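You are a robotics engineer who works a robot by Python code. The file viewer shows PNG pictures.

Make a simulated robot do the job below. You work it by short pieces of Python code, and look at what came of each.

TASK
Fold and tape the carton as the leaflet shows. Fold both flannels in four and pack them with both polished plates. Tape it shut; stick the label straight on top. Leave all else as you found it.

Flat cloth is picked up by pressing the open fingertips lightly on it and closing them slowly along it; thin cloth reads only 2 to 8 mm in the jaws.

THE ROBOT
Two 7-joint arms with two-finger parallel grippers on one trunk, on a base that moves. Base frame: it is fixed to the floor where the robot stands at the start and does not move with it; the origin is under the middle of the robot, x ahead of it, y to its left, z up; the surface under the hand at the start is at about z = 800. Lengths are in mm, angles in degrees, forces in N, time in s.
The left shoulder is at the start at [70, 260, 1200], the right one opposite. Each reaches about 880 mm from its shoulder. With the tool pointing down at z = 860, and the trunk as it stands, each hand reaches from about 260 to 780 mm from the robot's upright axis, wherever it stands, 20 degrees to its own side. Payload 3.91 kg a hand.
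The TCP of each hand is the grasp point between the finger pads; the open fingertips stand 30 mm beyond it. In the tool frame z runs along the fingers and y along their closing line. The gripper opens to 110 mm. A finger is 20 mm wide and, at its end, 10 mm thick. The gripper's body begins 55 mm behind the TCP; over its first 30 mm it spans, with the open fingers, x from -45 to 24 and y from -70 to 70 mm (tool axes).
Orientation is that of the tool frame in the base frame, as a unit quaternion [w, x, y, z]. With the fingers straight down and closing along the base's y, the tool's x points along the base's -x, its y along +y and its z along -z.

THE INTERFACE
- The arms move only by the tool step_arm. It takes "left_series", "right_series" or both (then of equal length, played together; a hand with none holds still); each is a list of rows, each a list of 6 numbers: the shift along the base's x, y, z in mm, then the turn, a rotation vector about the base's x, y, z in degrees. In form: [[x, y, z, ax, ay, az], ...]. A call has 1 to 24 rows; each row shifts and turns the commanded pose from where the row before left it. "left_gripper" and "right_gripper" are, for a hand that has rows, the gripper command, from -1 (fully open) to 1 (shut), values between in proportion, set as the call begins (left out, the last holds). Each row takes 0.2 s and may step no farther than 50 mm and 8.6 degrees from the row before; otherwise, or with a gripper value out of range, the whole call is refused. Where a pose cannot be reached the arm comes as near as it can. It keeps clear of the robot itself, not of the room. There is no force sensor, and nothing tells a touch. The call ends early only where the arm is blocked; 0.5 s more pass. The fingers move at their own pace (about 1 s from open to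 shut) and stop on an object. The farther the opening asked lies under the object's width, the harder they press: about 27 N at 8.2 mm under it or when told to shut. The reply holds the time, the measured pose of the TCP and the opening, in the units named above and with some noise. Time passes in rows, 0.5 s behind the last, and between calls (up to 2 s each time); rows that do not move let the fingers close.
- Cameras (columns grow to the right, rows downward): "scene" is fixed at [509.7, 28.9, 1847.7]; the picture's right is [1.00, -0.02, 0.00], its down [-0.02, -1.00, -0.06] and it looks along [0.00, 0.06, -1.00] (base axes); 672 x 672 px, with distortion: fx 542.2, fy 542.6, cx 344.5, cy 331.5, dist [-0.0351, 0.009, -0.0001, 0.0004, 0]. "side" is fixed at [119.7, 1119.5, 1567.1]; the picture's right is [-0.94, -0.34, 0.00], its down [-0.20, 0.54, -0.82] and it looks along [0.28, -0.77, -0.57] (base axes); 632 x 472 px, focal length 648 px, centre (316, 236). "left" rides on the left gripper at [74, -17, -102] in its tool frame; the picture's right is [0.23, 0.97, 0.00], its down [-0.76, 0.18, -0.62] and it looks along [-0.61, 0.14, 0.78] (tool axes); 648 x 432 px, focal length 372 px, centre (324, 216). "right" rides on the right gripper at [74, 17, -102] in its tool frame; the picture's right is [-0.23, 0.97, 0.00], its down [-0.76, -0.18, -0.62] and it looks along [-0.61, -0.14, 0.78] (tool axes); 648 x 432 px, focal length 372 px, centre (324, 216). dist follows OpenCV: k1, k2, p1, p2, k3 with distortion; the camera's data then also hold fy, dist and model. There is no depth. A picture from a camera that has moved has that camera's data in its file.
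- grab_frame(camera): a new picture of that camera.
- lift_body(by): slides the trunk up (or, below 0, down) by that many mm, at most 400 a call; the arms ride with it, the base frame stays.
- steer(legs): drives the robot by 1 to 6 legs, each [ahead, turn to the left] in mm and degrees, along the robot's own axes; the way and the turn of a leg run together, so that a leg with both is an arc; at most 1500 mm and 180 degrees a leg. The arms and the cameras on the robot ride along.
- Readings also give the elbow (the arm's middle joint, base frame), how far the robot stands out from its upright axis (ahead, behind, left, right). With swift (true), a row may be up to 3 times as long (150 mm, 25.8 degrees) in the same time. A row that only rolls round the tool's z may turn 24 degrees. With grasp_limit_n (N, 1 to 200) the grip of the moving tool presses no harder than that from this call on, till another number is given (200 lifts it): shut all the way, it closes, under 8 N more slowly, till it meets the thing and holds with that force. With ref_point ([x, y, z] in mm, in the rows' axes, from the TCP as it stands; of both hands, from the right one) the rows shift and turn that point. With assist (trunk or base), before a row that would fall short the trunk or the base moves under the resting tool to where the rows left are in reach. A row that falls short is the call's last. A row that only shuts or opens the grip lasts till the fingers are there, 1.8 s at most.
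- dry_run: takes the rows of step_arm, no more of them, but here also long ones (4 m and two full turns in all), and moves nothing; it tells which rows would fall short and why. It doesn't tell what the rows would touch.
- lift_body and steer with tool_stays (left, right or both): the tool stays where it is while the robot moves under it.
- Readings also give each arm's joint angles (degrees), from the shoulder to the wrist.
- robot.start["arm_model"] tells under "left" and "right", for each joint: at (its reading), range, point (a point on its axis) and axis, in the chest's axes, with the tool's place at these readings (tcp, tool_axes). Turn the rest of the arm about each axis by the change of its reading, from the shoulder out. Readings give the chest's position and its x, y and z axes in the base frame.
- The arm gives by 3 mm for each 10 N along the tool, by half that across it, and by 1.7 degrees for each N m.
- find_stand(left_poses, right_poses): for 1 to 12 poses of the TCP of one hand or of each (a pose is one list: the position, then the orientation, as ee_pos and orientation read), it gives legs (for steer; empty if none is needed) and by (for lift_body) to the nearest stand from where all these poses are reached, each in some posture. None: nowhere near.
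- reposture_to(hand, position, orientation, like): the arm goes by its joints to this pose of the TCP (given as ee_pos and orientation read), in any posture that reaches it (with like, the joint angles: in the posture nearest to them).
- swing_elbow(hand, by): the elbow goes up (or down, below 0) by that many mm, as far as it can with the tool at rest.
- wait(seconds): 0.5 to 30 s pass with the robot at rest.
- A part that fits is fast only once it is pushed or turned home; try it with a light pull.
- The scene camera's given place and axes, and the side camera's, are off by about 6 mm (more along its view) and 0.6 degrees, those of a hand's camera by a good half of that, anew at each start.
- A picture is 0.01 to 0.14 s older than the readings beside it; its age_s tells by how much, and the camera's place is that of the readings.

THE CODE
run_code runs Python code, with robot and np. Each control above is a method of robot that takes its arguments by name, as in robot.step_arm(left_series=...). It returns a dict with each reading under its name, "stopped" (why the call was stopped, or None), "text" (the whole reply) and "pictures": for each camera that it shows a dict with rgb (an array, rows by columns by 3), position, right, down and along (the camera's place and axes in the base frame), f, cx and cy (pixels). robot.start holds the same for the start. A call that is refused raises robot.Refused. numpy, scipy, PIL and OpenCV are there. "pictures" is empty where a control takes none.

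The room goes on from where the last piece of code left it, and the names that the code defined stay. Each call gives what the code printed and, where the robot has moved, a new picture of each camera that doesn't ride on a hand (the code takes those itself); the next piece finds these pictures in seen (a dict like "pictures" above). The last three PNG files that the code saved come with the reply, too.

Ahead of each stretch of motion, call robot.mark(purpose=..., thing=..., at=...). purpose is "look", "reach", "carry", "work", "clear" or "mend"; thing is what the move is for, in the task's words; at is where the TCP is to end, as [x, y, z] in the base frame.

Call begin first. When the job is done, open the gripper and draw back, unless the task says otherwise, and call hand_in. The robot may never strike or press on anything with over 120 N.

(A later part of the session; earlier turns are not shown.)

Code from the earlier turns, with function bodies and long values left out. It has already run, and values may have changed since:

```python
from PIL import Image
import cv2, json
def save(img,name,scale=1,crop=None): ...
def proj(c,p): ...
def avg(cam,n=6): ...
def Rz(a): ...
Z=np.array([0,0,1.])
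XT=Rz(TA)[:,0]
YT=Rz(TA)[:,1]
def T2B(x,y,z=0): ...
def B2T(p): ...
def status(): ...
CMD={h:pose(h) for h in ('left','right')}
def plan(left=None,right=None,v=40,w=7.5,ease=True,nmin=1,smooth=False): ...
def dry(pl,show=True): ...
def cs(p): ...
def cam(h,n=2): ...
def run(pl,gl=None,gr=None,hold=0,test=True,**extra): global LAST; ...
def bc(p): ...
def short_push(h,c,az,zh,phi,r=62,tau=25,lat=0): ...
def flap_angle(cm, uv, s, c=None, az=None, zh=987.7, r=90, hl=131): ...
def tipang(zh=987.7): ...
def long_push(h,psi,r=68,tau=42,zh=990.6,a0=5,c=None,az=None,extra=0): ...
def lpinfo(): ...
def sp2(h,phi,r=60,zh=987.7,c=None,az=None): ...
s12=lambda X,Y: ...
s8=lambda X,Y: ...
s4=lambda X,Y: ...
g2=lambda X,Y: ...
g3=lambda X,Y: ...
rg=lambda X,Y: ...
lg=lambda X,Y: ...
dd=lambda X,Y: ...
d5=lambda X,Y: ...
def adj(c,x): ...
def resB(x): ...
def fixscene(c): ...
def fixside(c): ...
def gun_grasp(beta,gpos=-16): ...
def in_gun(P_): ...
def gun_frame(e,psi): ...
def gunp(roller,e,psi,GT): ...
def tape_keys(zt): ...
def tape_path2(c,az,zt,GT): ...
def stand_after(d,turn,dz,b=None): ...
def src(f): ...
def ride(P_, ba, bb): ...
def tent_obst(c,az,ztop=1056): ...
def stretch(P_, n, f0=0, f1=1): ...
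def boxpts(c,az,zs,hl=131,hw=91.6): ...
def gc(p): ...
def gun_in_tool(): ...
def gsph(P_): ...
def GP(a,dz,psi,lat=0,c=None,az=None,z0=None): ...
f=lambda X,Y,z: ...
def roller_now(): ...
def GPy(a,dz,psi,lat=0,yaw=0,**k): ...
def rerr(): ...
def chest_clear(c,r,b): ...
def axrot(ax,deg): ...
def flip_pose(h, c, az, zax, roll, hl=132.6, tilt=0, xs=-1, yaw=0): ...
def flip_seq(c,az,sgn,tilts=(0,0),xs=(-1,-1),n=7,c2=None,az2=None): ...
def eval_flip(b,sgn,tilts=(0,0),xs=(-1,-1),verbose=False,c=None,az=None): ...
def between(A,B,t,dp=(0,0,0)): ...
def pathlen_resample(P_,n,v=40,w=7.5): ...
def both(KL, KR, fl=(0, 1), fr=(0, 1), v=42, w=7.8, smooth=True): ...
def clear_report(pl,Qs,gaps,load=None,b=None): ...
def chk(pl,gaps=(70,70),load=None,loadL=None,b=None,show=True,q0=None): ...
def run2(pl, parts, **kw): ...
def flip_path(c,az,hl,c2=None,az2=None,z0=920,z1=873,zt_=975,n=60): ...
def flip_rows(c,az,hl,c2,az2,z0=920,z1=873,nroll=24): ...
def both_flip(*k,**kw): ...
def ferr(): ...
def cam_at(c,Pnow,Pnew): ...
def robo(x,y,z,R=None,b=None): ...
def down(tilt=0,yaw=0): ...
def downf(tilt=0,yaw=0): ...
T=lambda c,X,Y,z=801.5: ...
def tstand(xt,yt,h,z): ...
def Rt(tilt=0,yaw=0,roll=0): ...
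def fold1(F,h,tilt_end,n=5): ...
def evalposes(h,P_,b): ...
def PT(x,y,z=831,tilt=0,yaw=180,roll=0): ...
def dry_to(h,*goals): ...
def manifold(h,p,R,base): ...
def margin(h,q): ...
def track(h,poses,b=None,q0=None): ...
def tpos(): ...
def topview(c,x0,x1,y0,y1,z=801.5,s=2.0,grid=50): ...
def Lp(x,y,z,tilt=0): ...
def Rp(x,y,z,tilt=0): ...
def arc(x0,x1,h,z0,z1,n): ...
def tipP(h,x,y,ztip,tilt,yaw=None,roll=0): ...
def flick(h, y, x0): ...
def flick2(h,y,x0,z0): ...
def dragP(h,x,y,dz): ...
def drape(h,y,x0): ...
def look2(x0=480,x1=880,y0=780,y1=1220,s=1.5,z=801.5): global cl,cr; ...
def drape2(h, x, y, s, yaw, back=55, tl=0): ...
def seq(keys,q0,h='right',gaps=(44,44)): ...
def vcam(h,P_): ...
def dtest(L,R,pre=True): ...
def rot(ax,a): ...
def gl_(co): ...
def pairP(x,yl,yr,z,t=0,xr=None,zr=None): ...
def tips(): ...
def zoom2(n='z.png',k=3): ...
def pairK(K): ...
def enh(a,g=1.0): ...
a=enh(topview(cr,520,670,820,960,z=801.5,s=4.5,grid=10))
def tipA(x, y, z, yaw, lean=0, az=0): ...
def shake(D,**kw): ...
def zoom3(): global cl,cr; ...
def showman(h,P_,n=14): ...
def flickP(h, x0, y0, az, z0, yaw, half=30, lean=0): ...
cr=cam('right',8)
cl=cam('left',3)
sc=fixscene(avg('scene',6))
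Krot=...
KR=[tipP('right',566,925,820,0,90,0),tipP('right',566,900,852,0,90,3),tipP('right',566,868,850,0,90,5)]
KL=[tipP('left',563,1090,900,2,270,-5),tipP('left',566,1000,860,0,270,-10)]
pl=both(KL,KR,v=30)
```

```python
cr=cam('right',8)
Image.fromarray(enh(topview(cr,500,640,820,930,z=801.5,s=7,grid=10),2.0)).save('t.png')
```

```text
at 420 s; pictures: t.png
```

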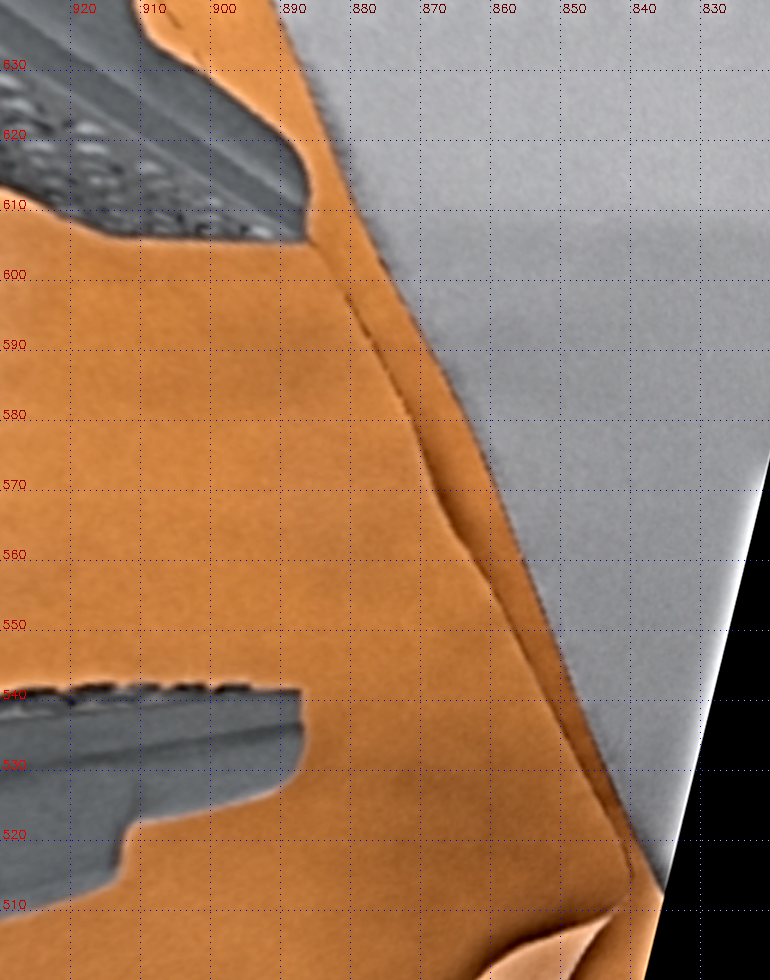

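```python
status()
```

```text
left [804.9 825.9 889.4] z [-0.04, -0.16, -0.99] x [0.25, 0.95, -0.17] gap 48.1 q [69, 5, -115, 77, -50, -12, 70]
right [769.2 692.4 880.7] z [0.02, 0.09, -1.0] x [-0.26, -0.96, -0.09] gap 44.3 q [58, 17, -94, 80, -66, -25, 57]
base [351.5, 915.2, -14.3, 1423.3] t 420.1
at 420 s; pictures: none, as the robot has not moved
```

```python
look2(400,860,760,1240,1.5)
cs=cam('side',2); sc=cam('scene',2)
a=np.zeros((672,672+632,3),np.uint8); a[:,:672]=sc['rgb']; a[:472,672:]=cs['rgb']
Image.fromarray(a).save('s.png')
print(tips())
```

```text
Traceback (most recent call last):
  File "code270", line 2, in <module>
    cs=cam('side',2); sc=cam('scene',2)
  File "code26", line 26, in cam
    def cam(h,n=2): return fixcam(h,avg(h,n))
                           ~~~~~~^^^^^^^^^^^^
  File "code26", line 22, in fixcam
    c=dict(c);p0,A0=NOM[h]; Aw=np.array([c['right'],c['down'],c['along']]); R=Ro.from_matrix(Aw.T@A0).as_matrix()
                    ~~~^^^
KeyError: 'side'
at 420 s; pictures: t.png, h.png
```

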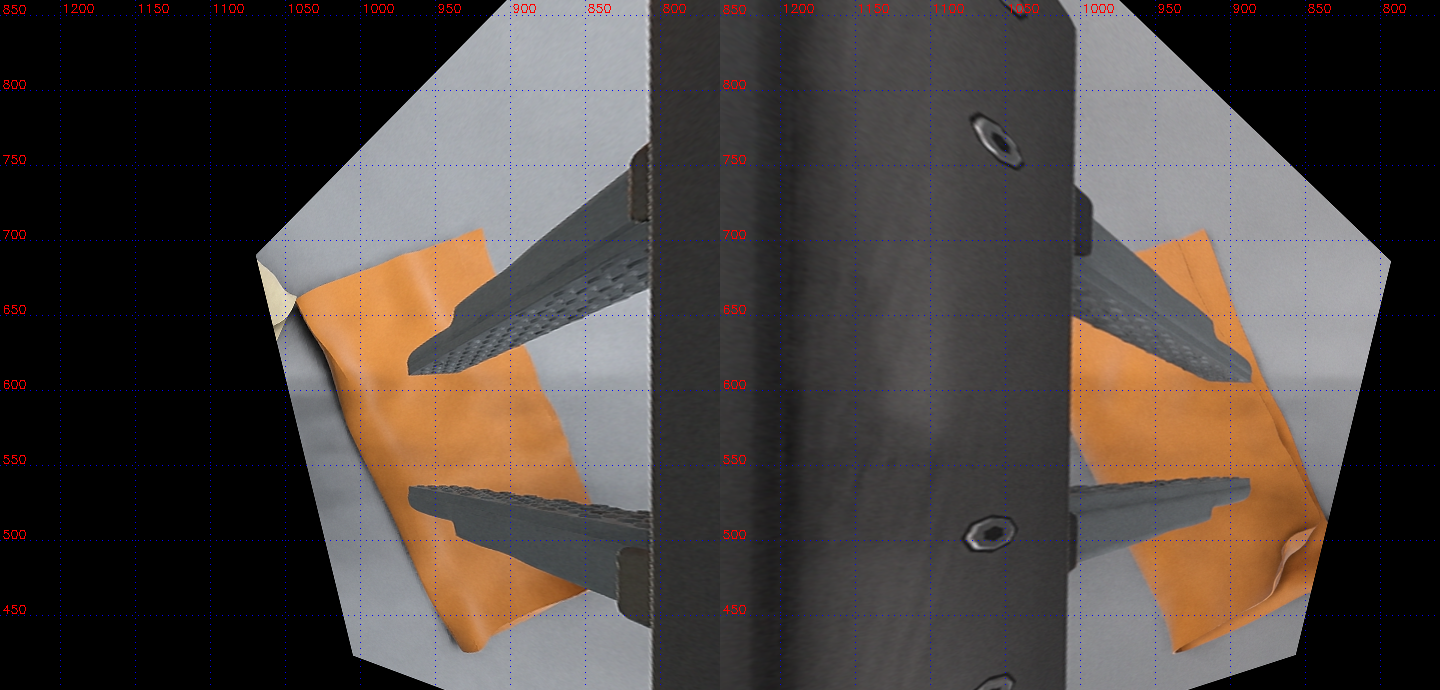

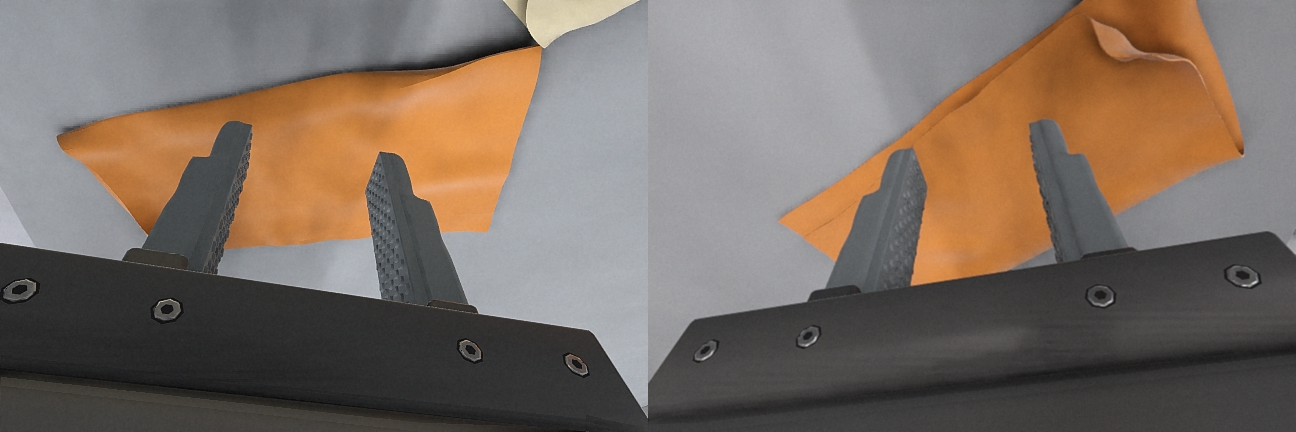

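```python
cs=avg('side',2); sc=avg('scene',2)
a=np.zeros((672,672+632,3),np.uint8); a[:,:672]=sc['rgb']; a[:472,672:]=cs['rgb']
Image.fromarray(a).save('s.png')
print(tips())
```

```text
[[567.3, 999.0, 859.8], [566.7, 868.6, 850.8]]
at 420 s; pictures: s.png
```

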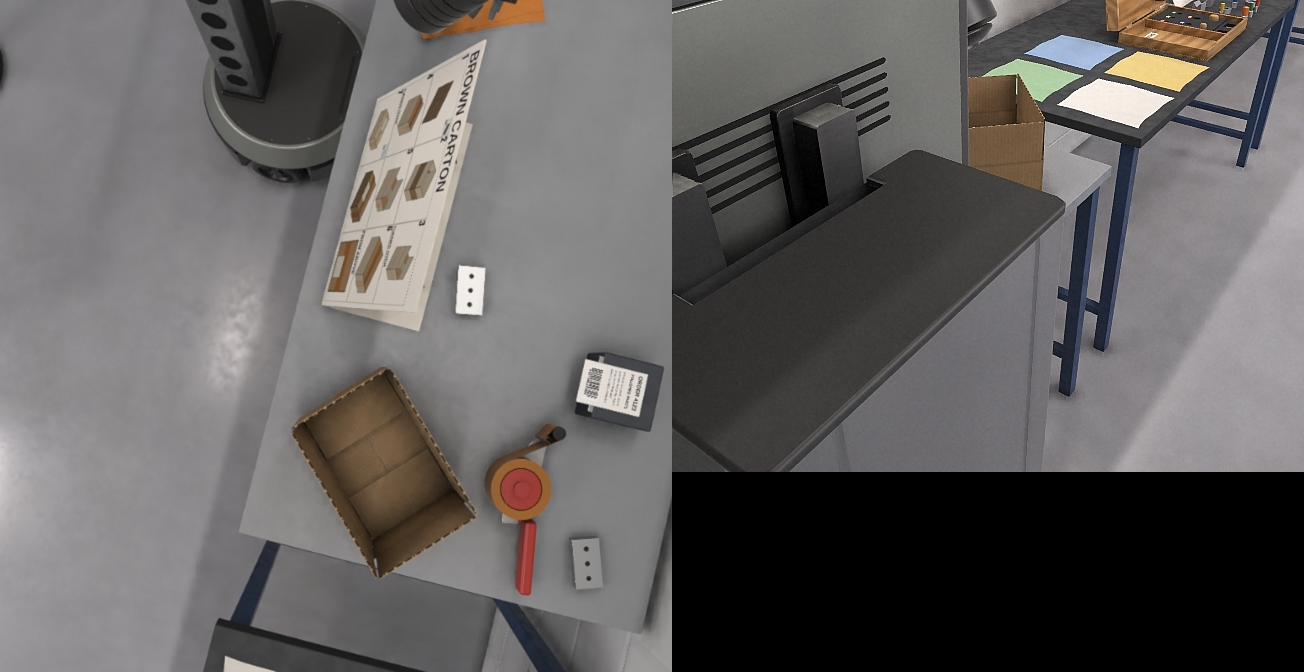

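```python
def SP(h,O,az,a,b,z,tilt=0,roll=0):
    u=np.array([np.cos(np.radians(az)),np.sin(np.radians(az))]); v=np.array([-u[1],u[0]]); q=np.array(O)+a*u+b*v
    R=Rz(az)@Rt(tilt,270 if h=='left' else 90,roll); return (T2B(q[0],q[1],z)-30*R[:,2],R)
OO=(593,870); AZ=25
for rl in (-6,-10,-14):
    pl=plan(left=[SP('left',OO,AZ,0,92,815,0,rl)],right=[SP('right',OO,AZ,0,-5,812,0,0)])
    chk(pl,gaps=(44,44)); print(dry(pl,False)['text'][:200])
```

```text
n 5 {'pair': (10, 4), 'Ltable': (11, 4), 'Rtable': (8, 4)} {'left': (19, [60, -4, -110, 63, -54, -19, 90]), 'right': (19, [59, 10, -103, 63, -60, -19, 28])}
every row is in reach
n 5 {'pair': (23, 4), 'Ltable': (11, 4), 'Rtable': (8, 4)} {'left': (22, [59, -1, -110, 67, -50, -22, 89]), 'right': (19, [59, 10, -103, 63, -60, -19, 28])}
every row is in reach
n 5 {'pair': (30, 4), 'Ltable': (11, 4), 'Rtable': (8, 4)} {'left': (25, [58, 2, -109, 71, -45, -23, 86]), 'right': (19, [59, 10, -103, 63, -60, -19, 28])}
every row is in reach
at 420 s; pictures: scene, side
```

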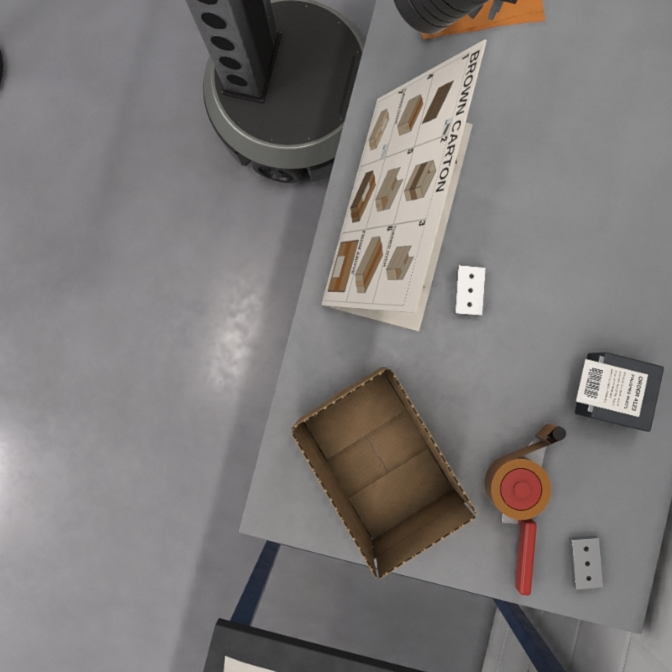

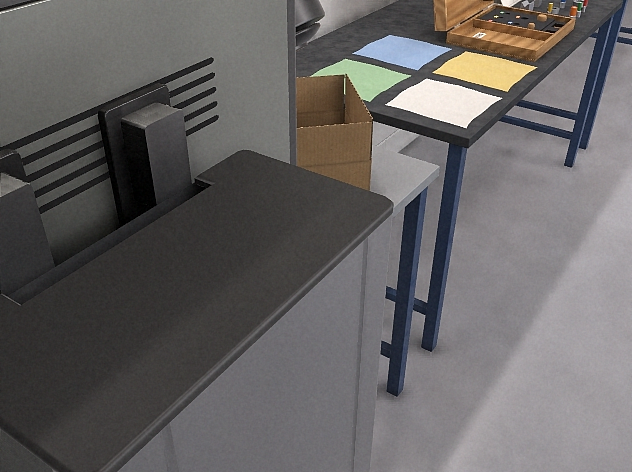

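```python
PL=SP('left',OO,AZ,0,94,815,0,-10); PR=SP('right',OO,AZ,0,-5,808,0,0)
robot.mark(purpose='reach',thing='orange flannel',at=PR[0].tolist())
run(plan(left=[PL],right=[PR]),gl=44,gr=44)
print(tips())
def rectv(c,O,az,a0,a1,b0,b1,z=801.5,s=4,grid=10):
    u=np.array([np.cos(np.radians(az)),np.sin(np.radians(az))]); v=np.array([-u[1],u[0]])
    A_,B_=np.meshgrid(np.arange(a1,a0,-1/s),np.arange(b1,b0,-1/s),indexing='ij')
    q=np.array(O)+A_[...,None]*u+B_[...,None]*v
    P=q[...,:1]*XT+q[...,1:]*YT+Z*z; uv=proj(c,P).astype(np.float32); uv[((P-c['position'])@c['along'])<10]=-10
    im=enh(cv2.remap(c['rgb'],uv[...,0],uv[...,1],cv2.INTER_CUBIC),0.8)
    for x in range(int(np.ceil((a0+1)/grid))*grid,int(a1),grid):
        r=int((a1-x)*s); im[r,::8]=(0,0,255); cv2.putText(im,str(x),(2,r-2),0,0.4,(255,0,0),1)
    for y in range(int(np.ceil((b0+1)/grid))*grid,int(b1),grid):
        k=int((b1-y)*s); im[::8,k]=(0,0,255); cv2.putText(im,str(y),(k+2,12),0,0.4,(255,0,0),1)
    return im
zoom3()
Image.fromarray(np.hstack([rectv(cl,OO,AZ,-80,80,60,160),rectv(cr,OO,AZ,-80,80,-30,70)])).save('t.png')
```

```text
err {'left': ([0.1, -1.3, 0.4], 0.5, 44.1), 'right': ([1.1, 0.8, 1.2], 0.4, 44.3)}
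left joints allow a turn about the tool's z of: [170.0, -140.0]
right joints allow a turn about the tool's z of: [290.0, -220.0]
[[553.6, 954.1, 815.3], [595.9, 866.6, 809.2]]
at 421 s; pictures: scene, side, z.png, t.png
```

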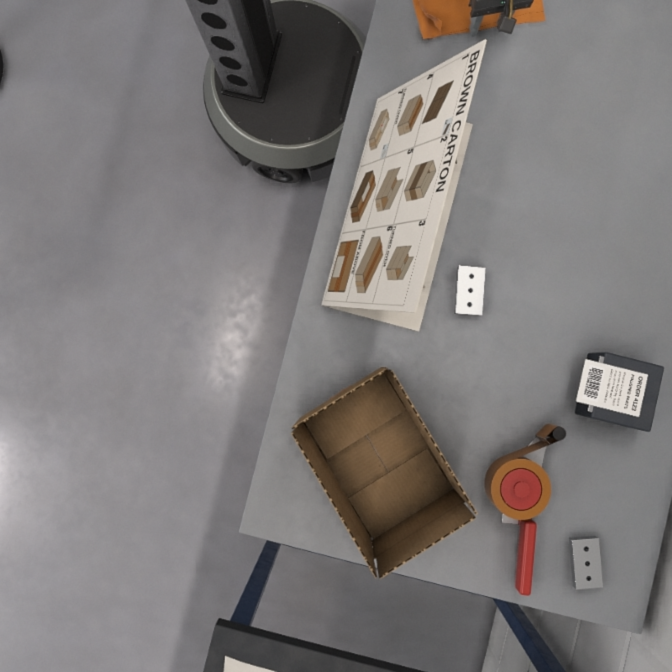

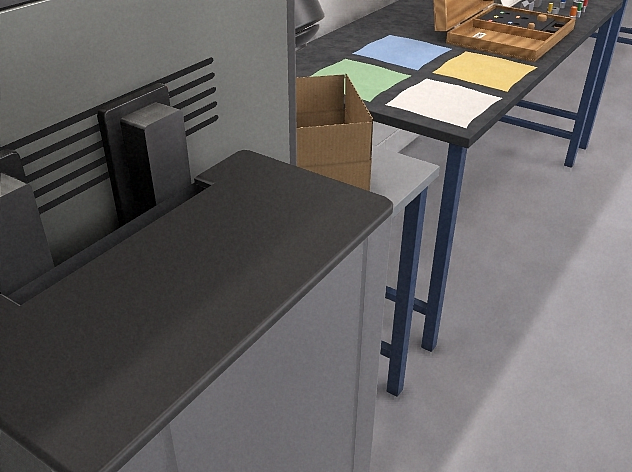

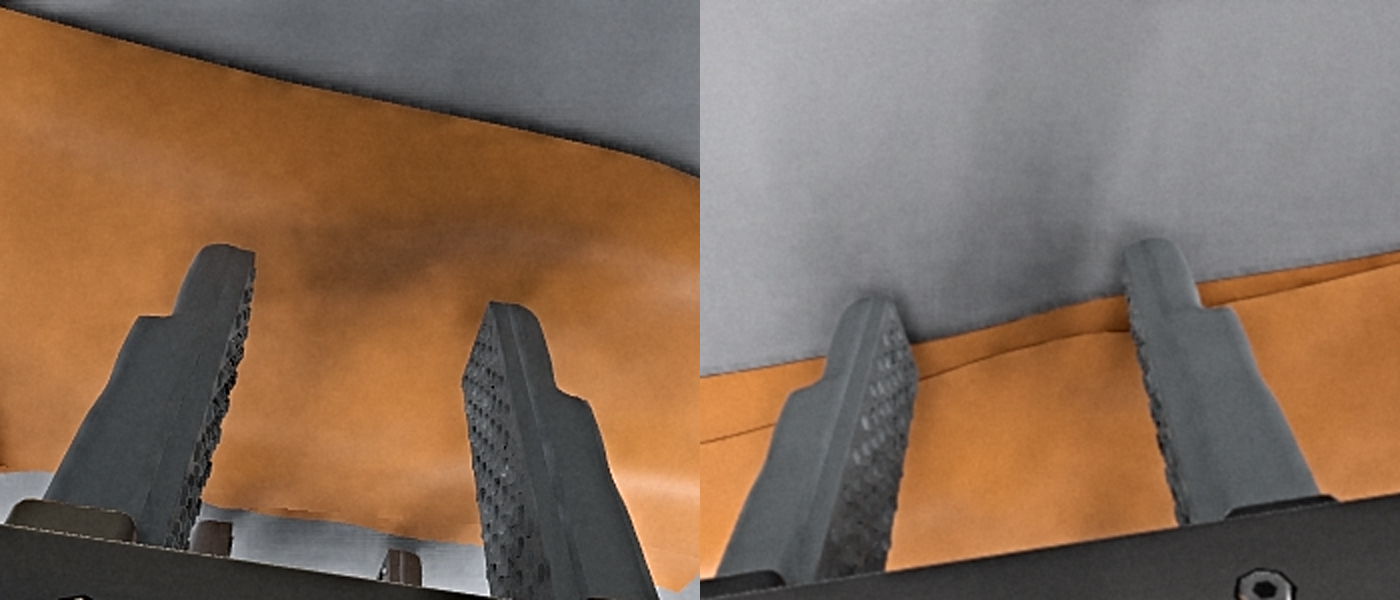

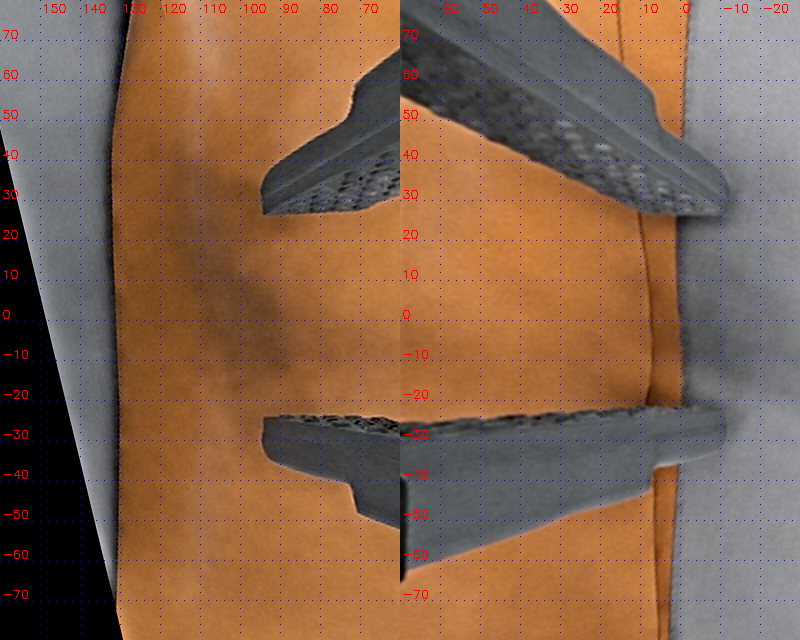

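```python
PL=SP('left',OO,AZ,0,96,803.0,0,-10); PR=SP('right',OO,AZ,-1,-6,799.2,0,0)
robot.mark(purpose='work',thing='orange flannel',at=PR[0].tolist())
run(plan(left=[PL],right=[PR],v=8))
print(tips())
zoom3()
Image.fromarray(np.hstack([rectv(cl,OO,AZ,-80,80,60,160),rectv(cr,OO,AZ,-80,80,-30,70)])).save('t.png')
```

```text
err {'left': ([0.3, -1.2, 0.6], 0.4, 44.1), 'right': ([1.5, 1.1, 1.9], 0.6, 44.3)}
left joints allow a turn about the tool's z of: [170.0, -150.0]
right joints allow a turn about the tool's z of: [290.0, -220.0]
[[552.9, 956.1, 803.5], [595.7, 865.7, 801.1]]
at 422 s; pictures: scene, side, z.png, t.png
```

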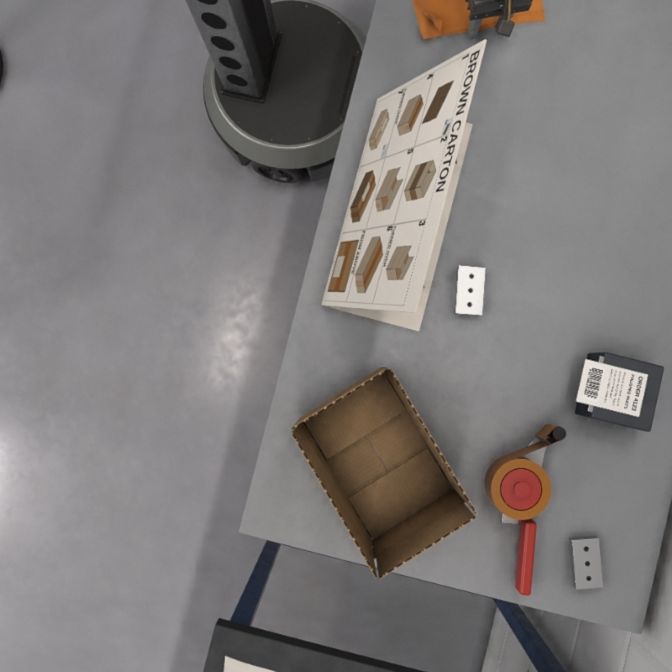

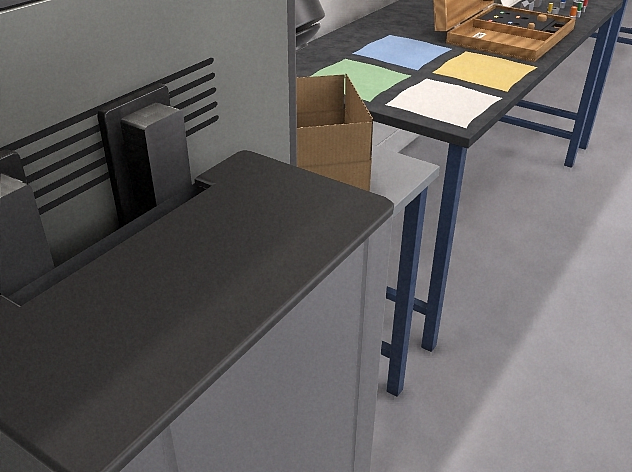

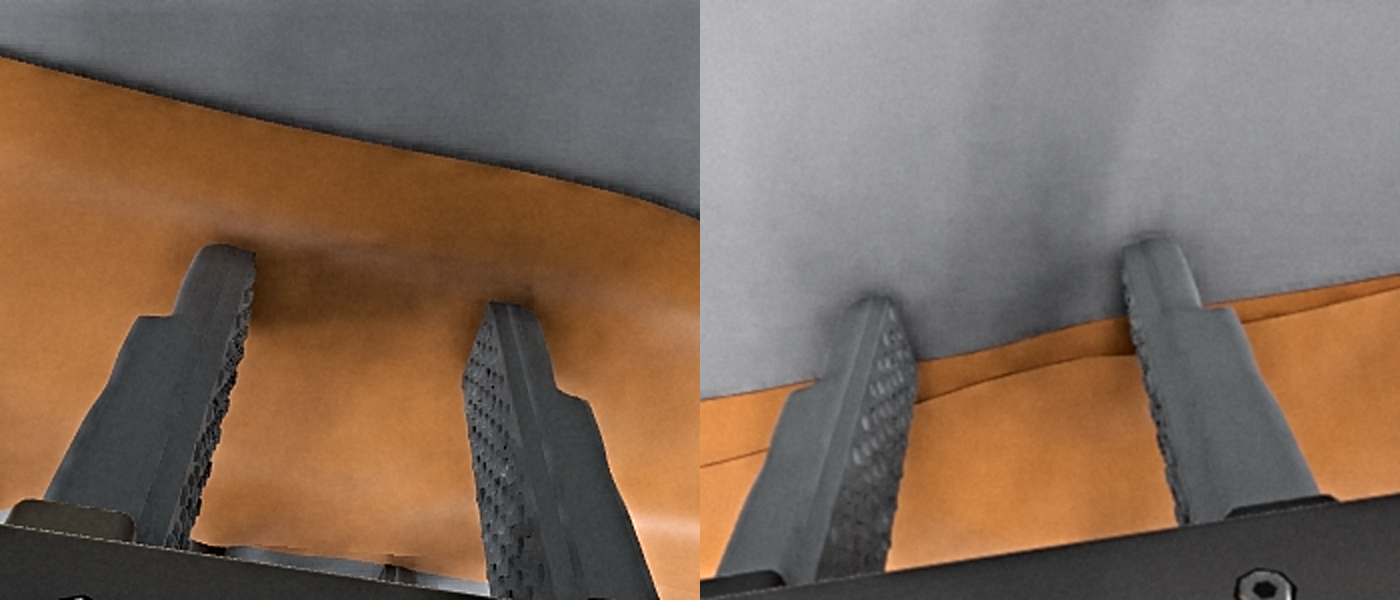

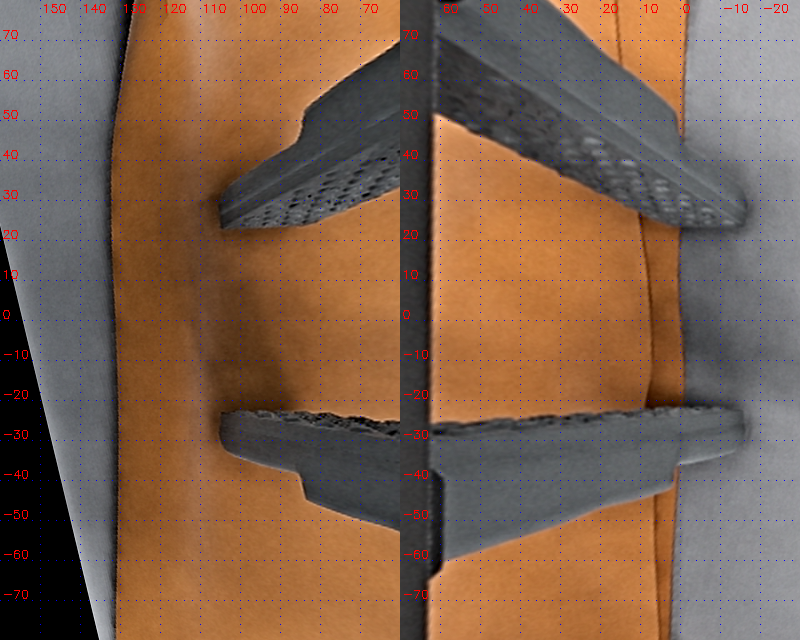

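```python
PR=SP('right',OO,AZ,-1,-6,798.2,0,0)
KL=[SP('left',OO,AZ,0,96,802.2,0,-10),SP('left',OO,AZ,0,100,802.2,0,-10),SP('left',OO,AZ,0,105,802.2,0,-10)]
robot.mark(purpose='work',thing='orange flannel',at=KL[-1][0].tolist())
run({'left':KL,'right':[PR]*3})
print(tips())
zoom3()
Image.fromarray(np.hstack([rectv(cl,OO,AZ,-80,80,60,160),rectv(cr,OO,AZ,-80,80,-30,70)])).save('t.png')
```

```text
err {'left': ([0.1, -1.4, 1.2], 0.2, 44.1), 'right': ([1.3, 1.0, 2.8], 0.6, 44.3)}
left joints allow a turn about the tool's z of: [280.0, -180.0]
right joints allow a turn about the tool's z of: [290.0, -220.0]
[[549.0, 963.9, 803.3], [595.6, 865.5, 801.0]]
at 423 s; pictures: scene, side, z.png, t.png
```

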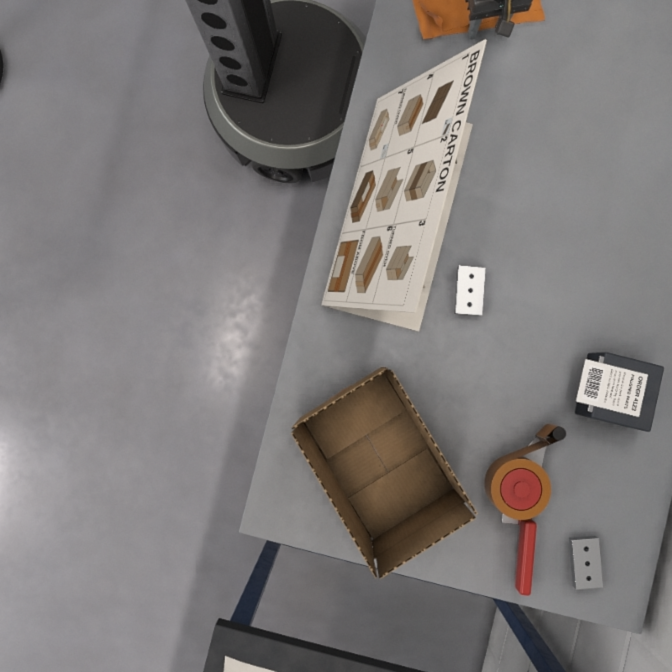

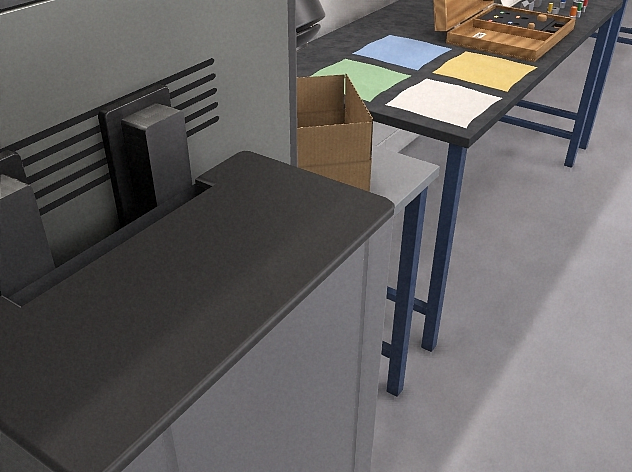

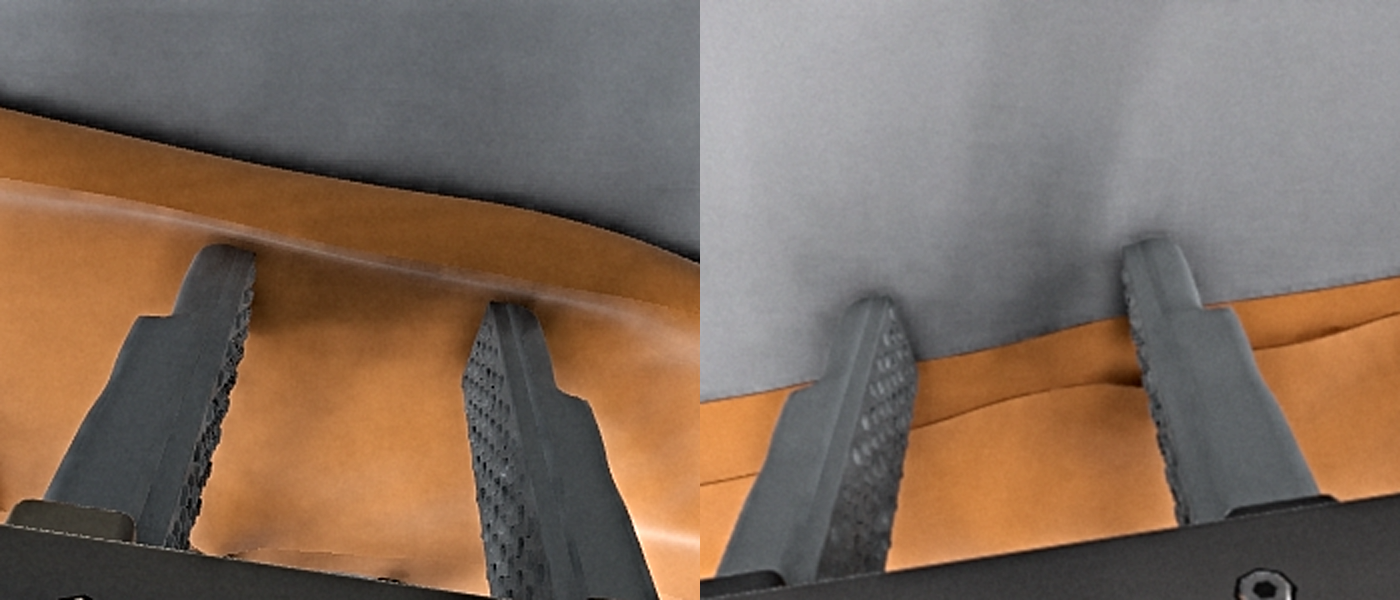

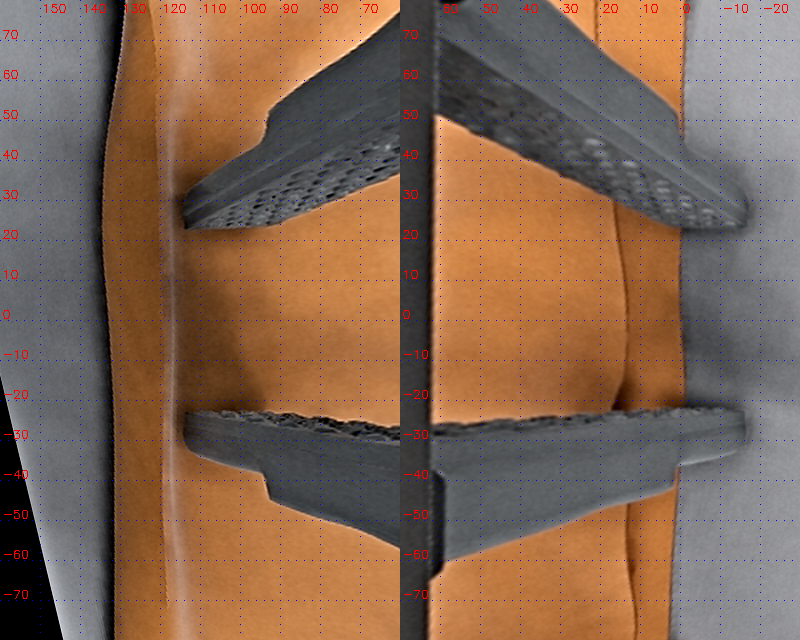

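```python
KR=[SP('right',OO,AZ,-1,-6,803,0,0),SP('right',OO,AZ,-1,2.5,804,0,0),SP('right',OO,AZ,-1,2.5,801,0,0),SP('right',OO,AZ,-1,2.5,798.7,0,0)]
PL=SP('left',OO,AZ,0,105,801.8,0,-10)
robot.mark(purpose='reach',thing='orange flannel',at=KR[-1][0].tolist())
run({'left':[CMD['left']]*3+[PL],'right':KR})
print(tips())
zoom3()
Image.fromarray(np.hstack([rectv(cl,OO,AZ,-80,80,60,160),rectv(cr,OO,AZ,-80,80,-30,70)])).save('t.png')
```

```text
err {'left': ([0.2, -1.1, 1.7], 0.3, 44.1), 'right': ([1.0, 0.9, 2.4], 0.6, 44.3)}
left joints allow a turn about the tool's z of: [170.0, -150.0]
right joints allow a turn about the tool's z of: [280.0, -220.0]
[[549.0, 964.3, 803.4], [591.7, 873.0, 801.1]]
at 424 s; pictures: scene, side, z.png, t.png
```

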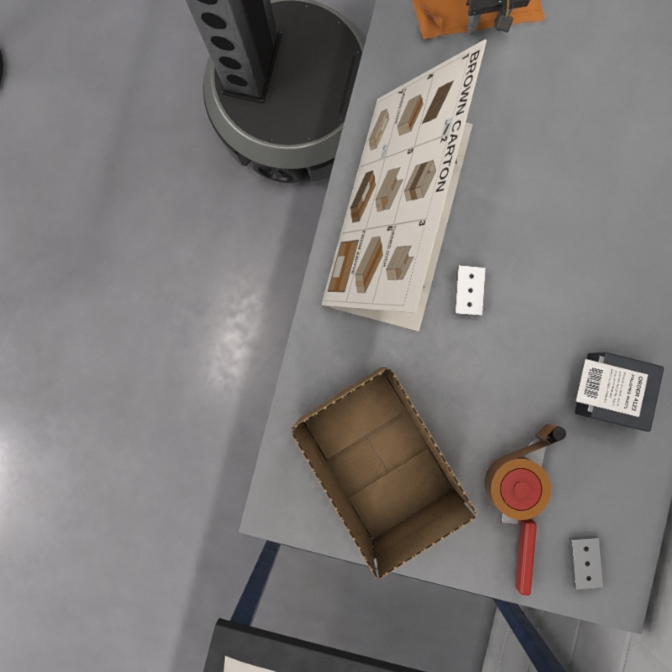

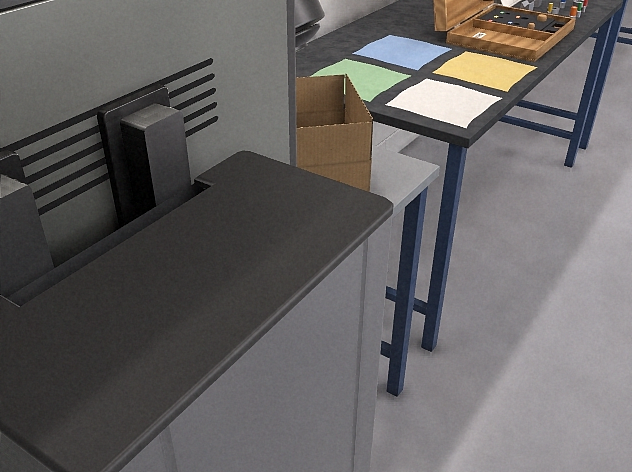

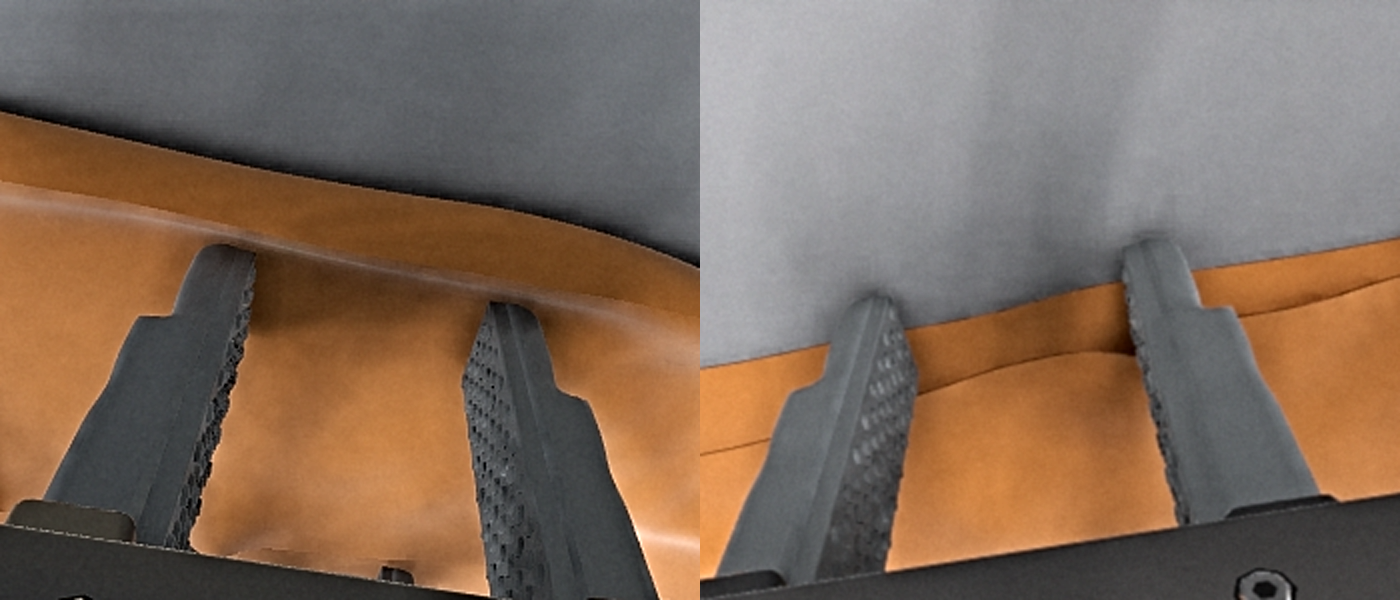

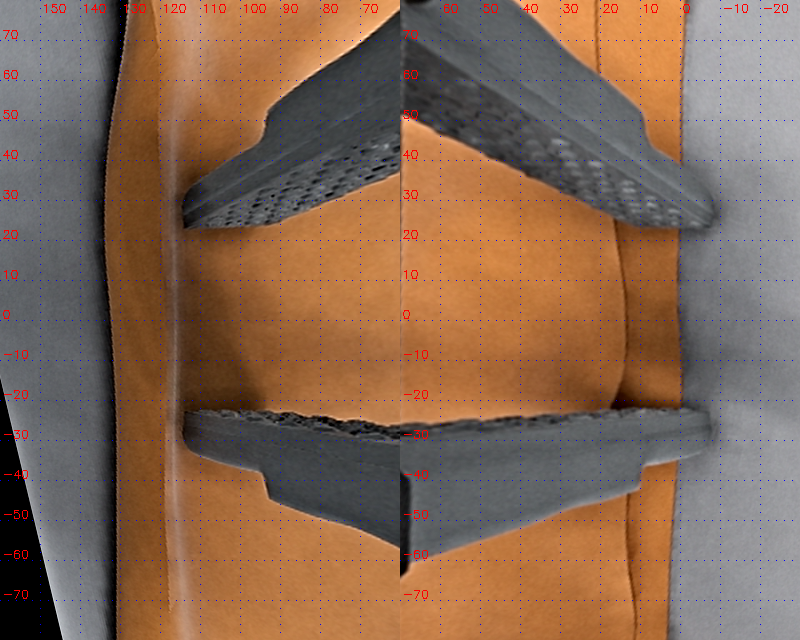

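```python
robot.mark(purpose='reach',thing='orange flannel',at=CMD['right'][0].tolist())
run({'left':[CMD['left']],'right':[CMD['right']]},gl=0,gr=0,test=False,grasp_limit_n=7)
print(tips())
zoom3()
Image.fromarray(np.hstack([cl['rgb'],cr['rgb']])).save('h.png')
```

```text
err {'left': ([0.1, -0.9, 1.6], 0.3, 10.6), 'right': ([0.4, 0.8, 2.4], 0.3, 1.7)}
left joints allow a turn about the tool's z of: [170.0, -150.0]
right joints allow a turn about the tool's z of: [280.0, -220.0]
[[549.1, 964.3, 803.4], [591.2, 872.8, 801.1]]
at 428 s; pictures: scene, side, z.png, h.png
```

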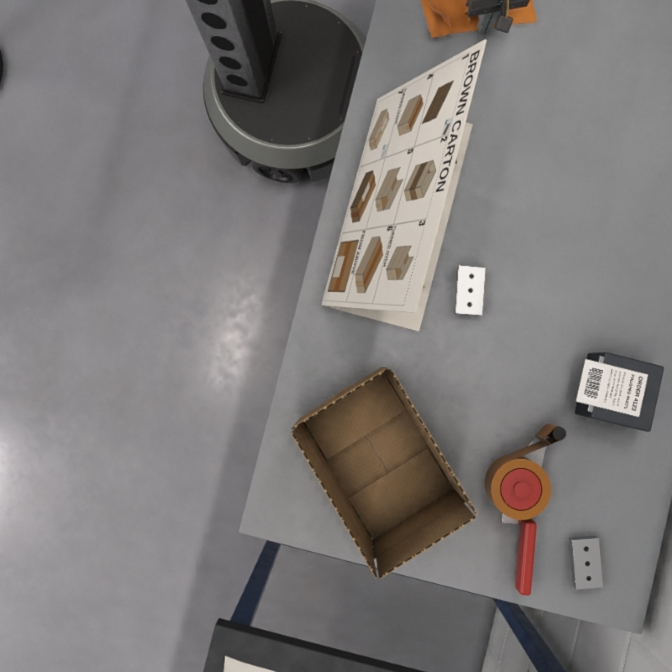

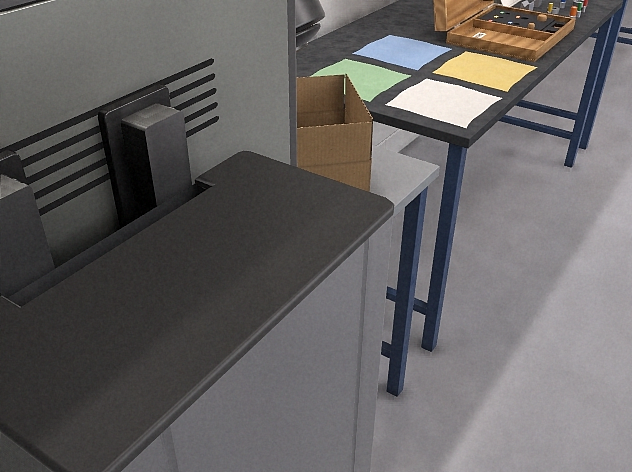

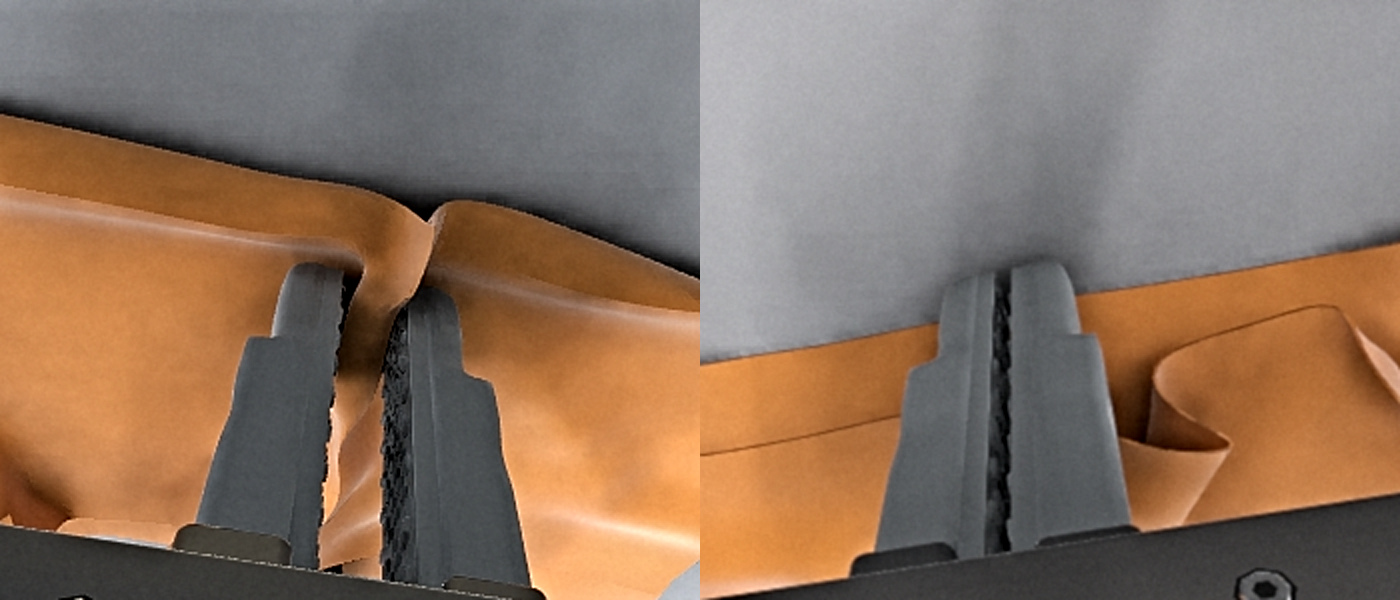

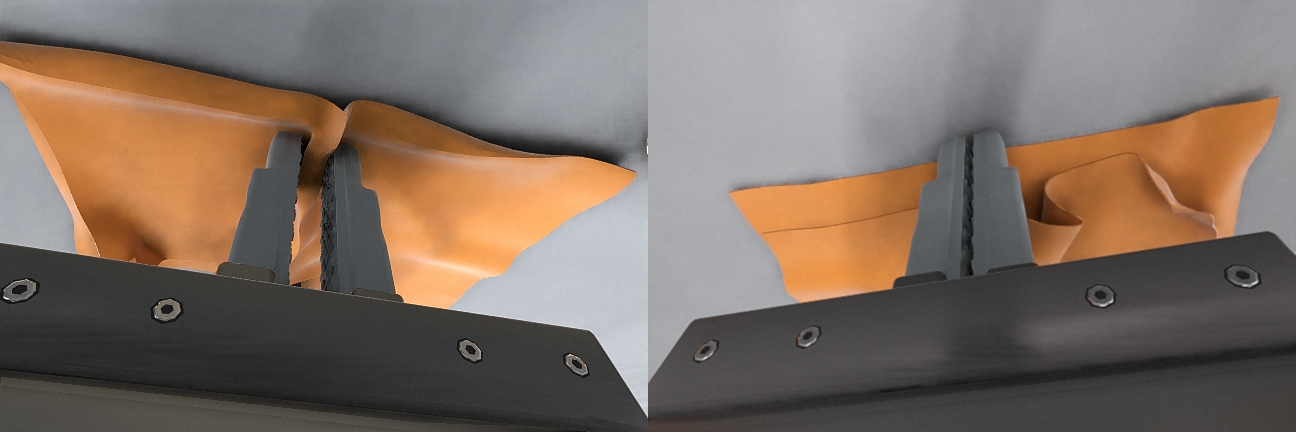

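```python
def OP(a,z,t=0,db=0,O=None,az=None,sep=0):
    O=O or OO; az=AZ if az is None else az
    return SP('left',O,az,a,105+db+sep,z+2,t,-10),SP('right',O,az,a-1,2.5+db,z-1,t,0)
L_,R_=OP(0,832)
robot.mark(purpose='work',thing='orange flannel',at=R_[0].tolist())
run(plan(left=[L_],right=[R_],v=10),grasp_limit_n=12)
print(tips())
zoom3()
Image.fromarray(np.hstack([cl['rgb'],cr['rgb']])).save('h.png')
```

```text
err {'left': ([1.1, -0.4, -0.0], 0.4, 10.3), 'right': ([0.9, 0.8, 0.7], 0.2, 2.1)}
left joints allow a turn about the tool's z of: [170.0, -150.0]
right joints allow a turn about the tool's z of: [300.0, -230.0]
[[549.9, 965.1, 833.9], [591.7, 872.7, 831.7]]
at 429 s; pictures: scene, side, z.png, h.png
```

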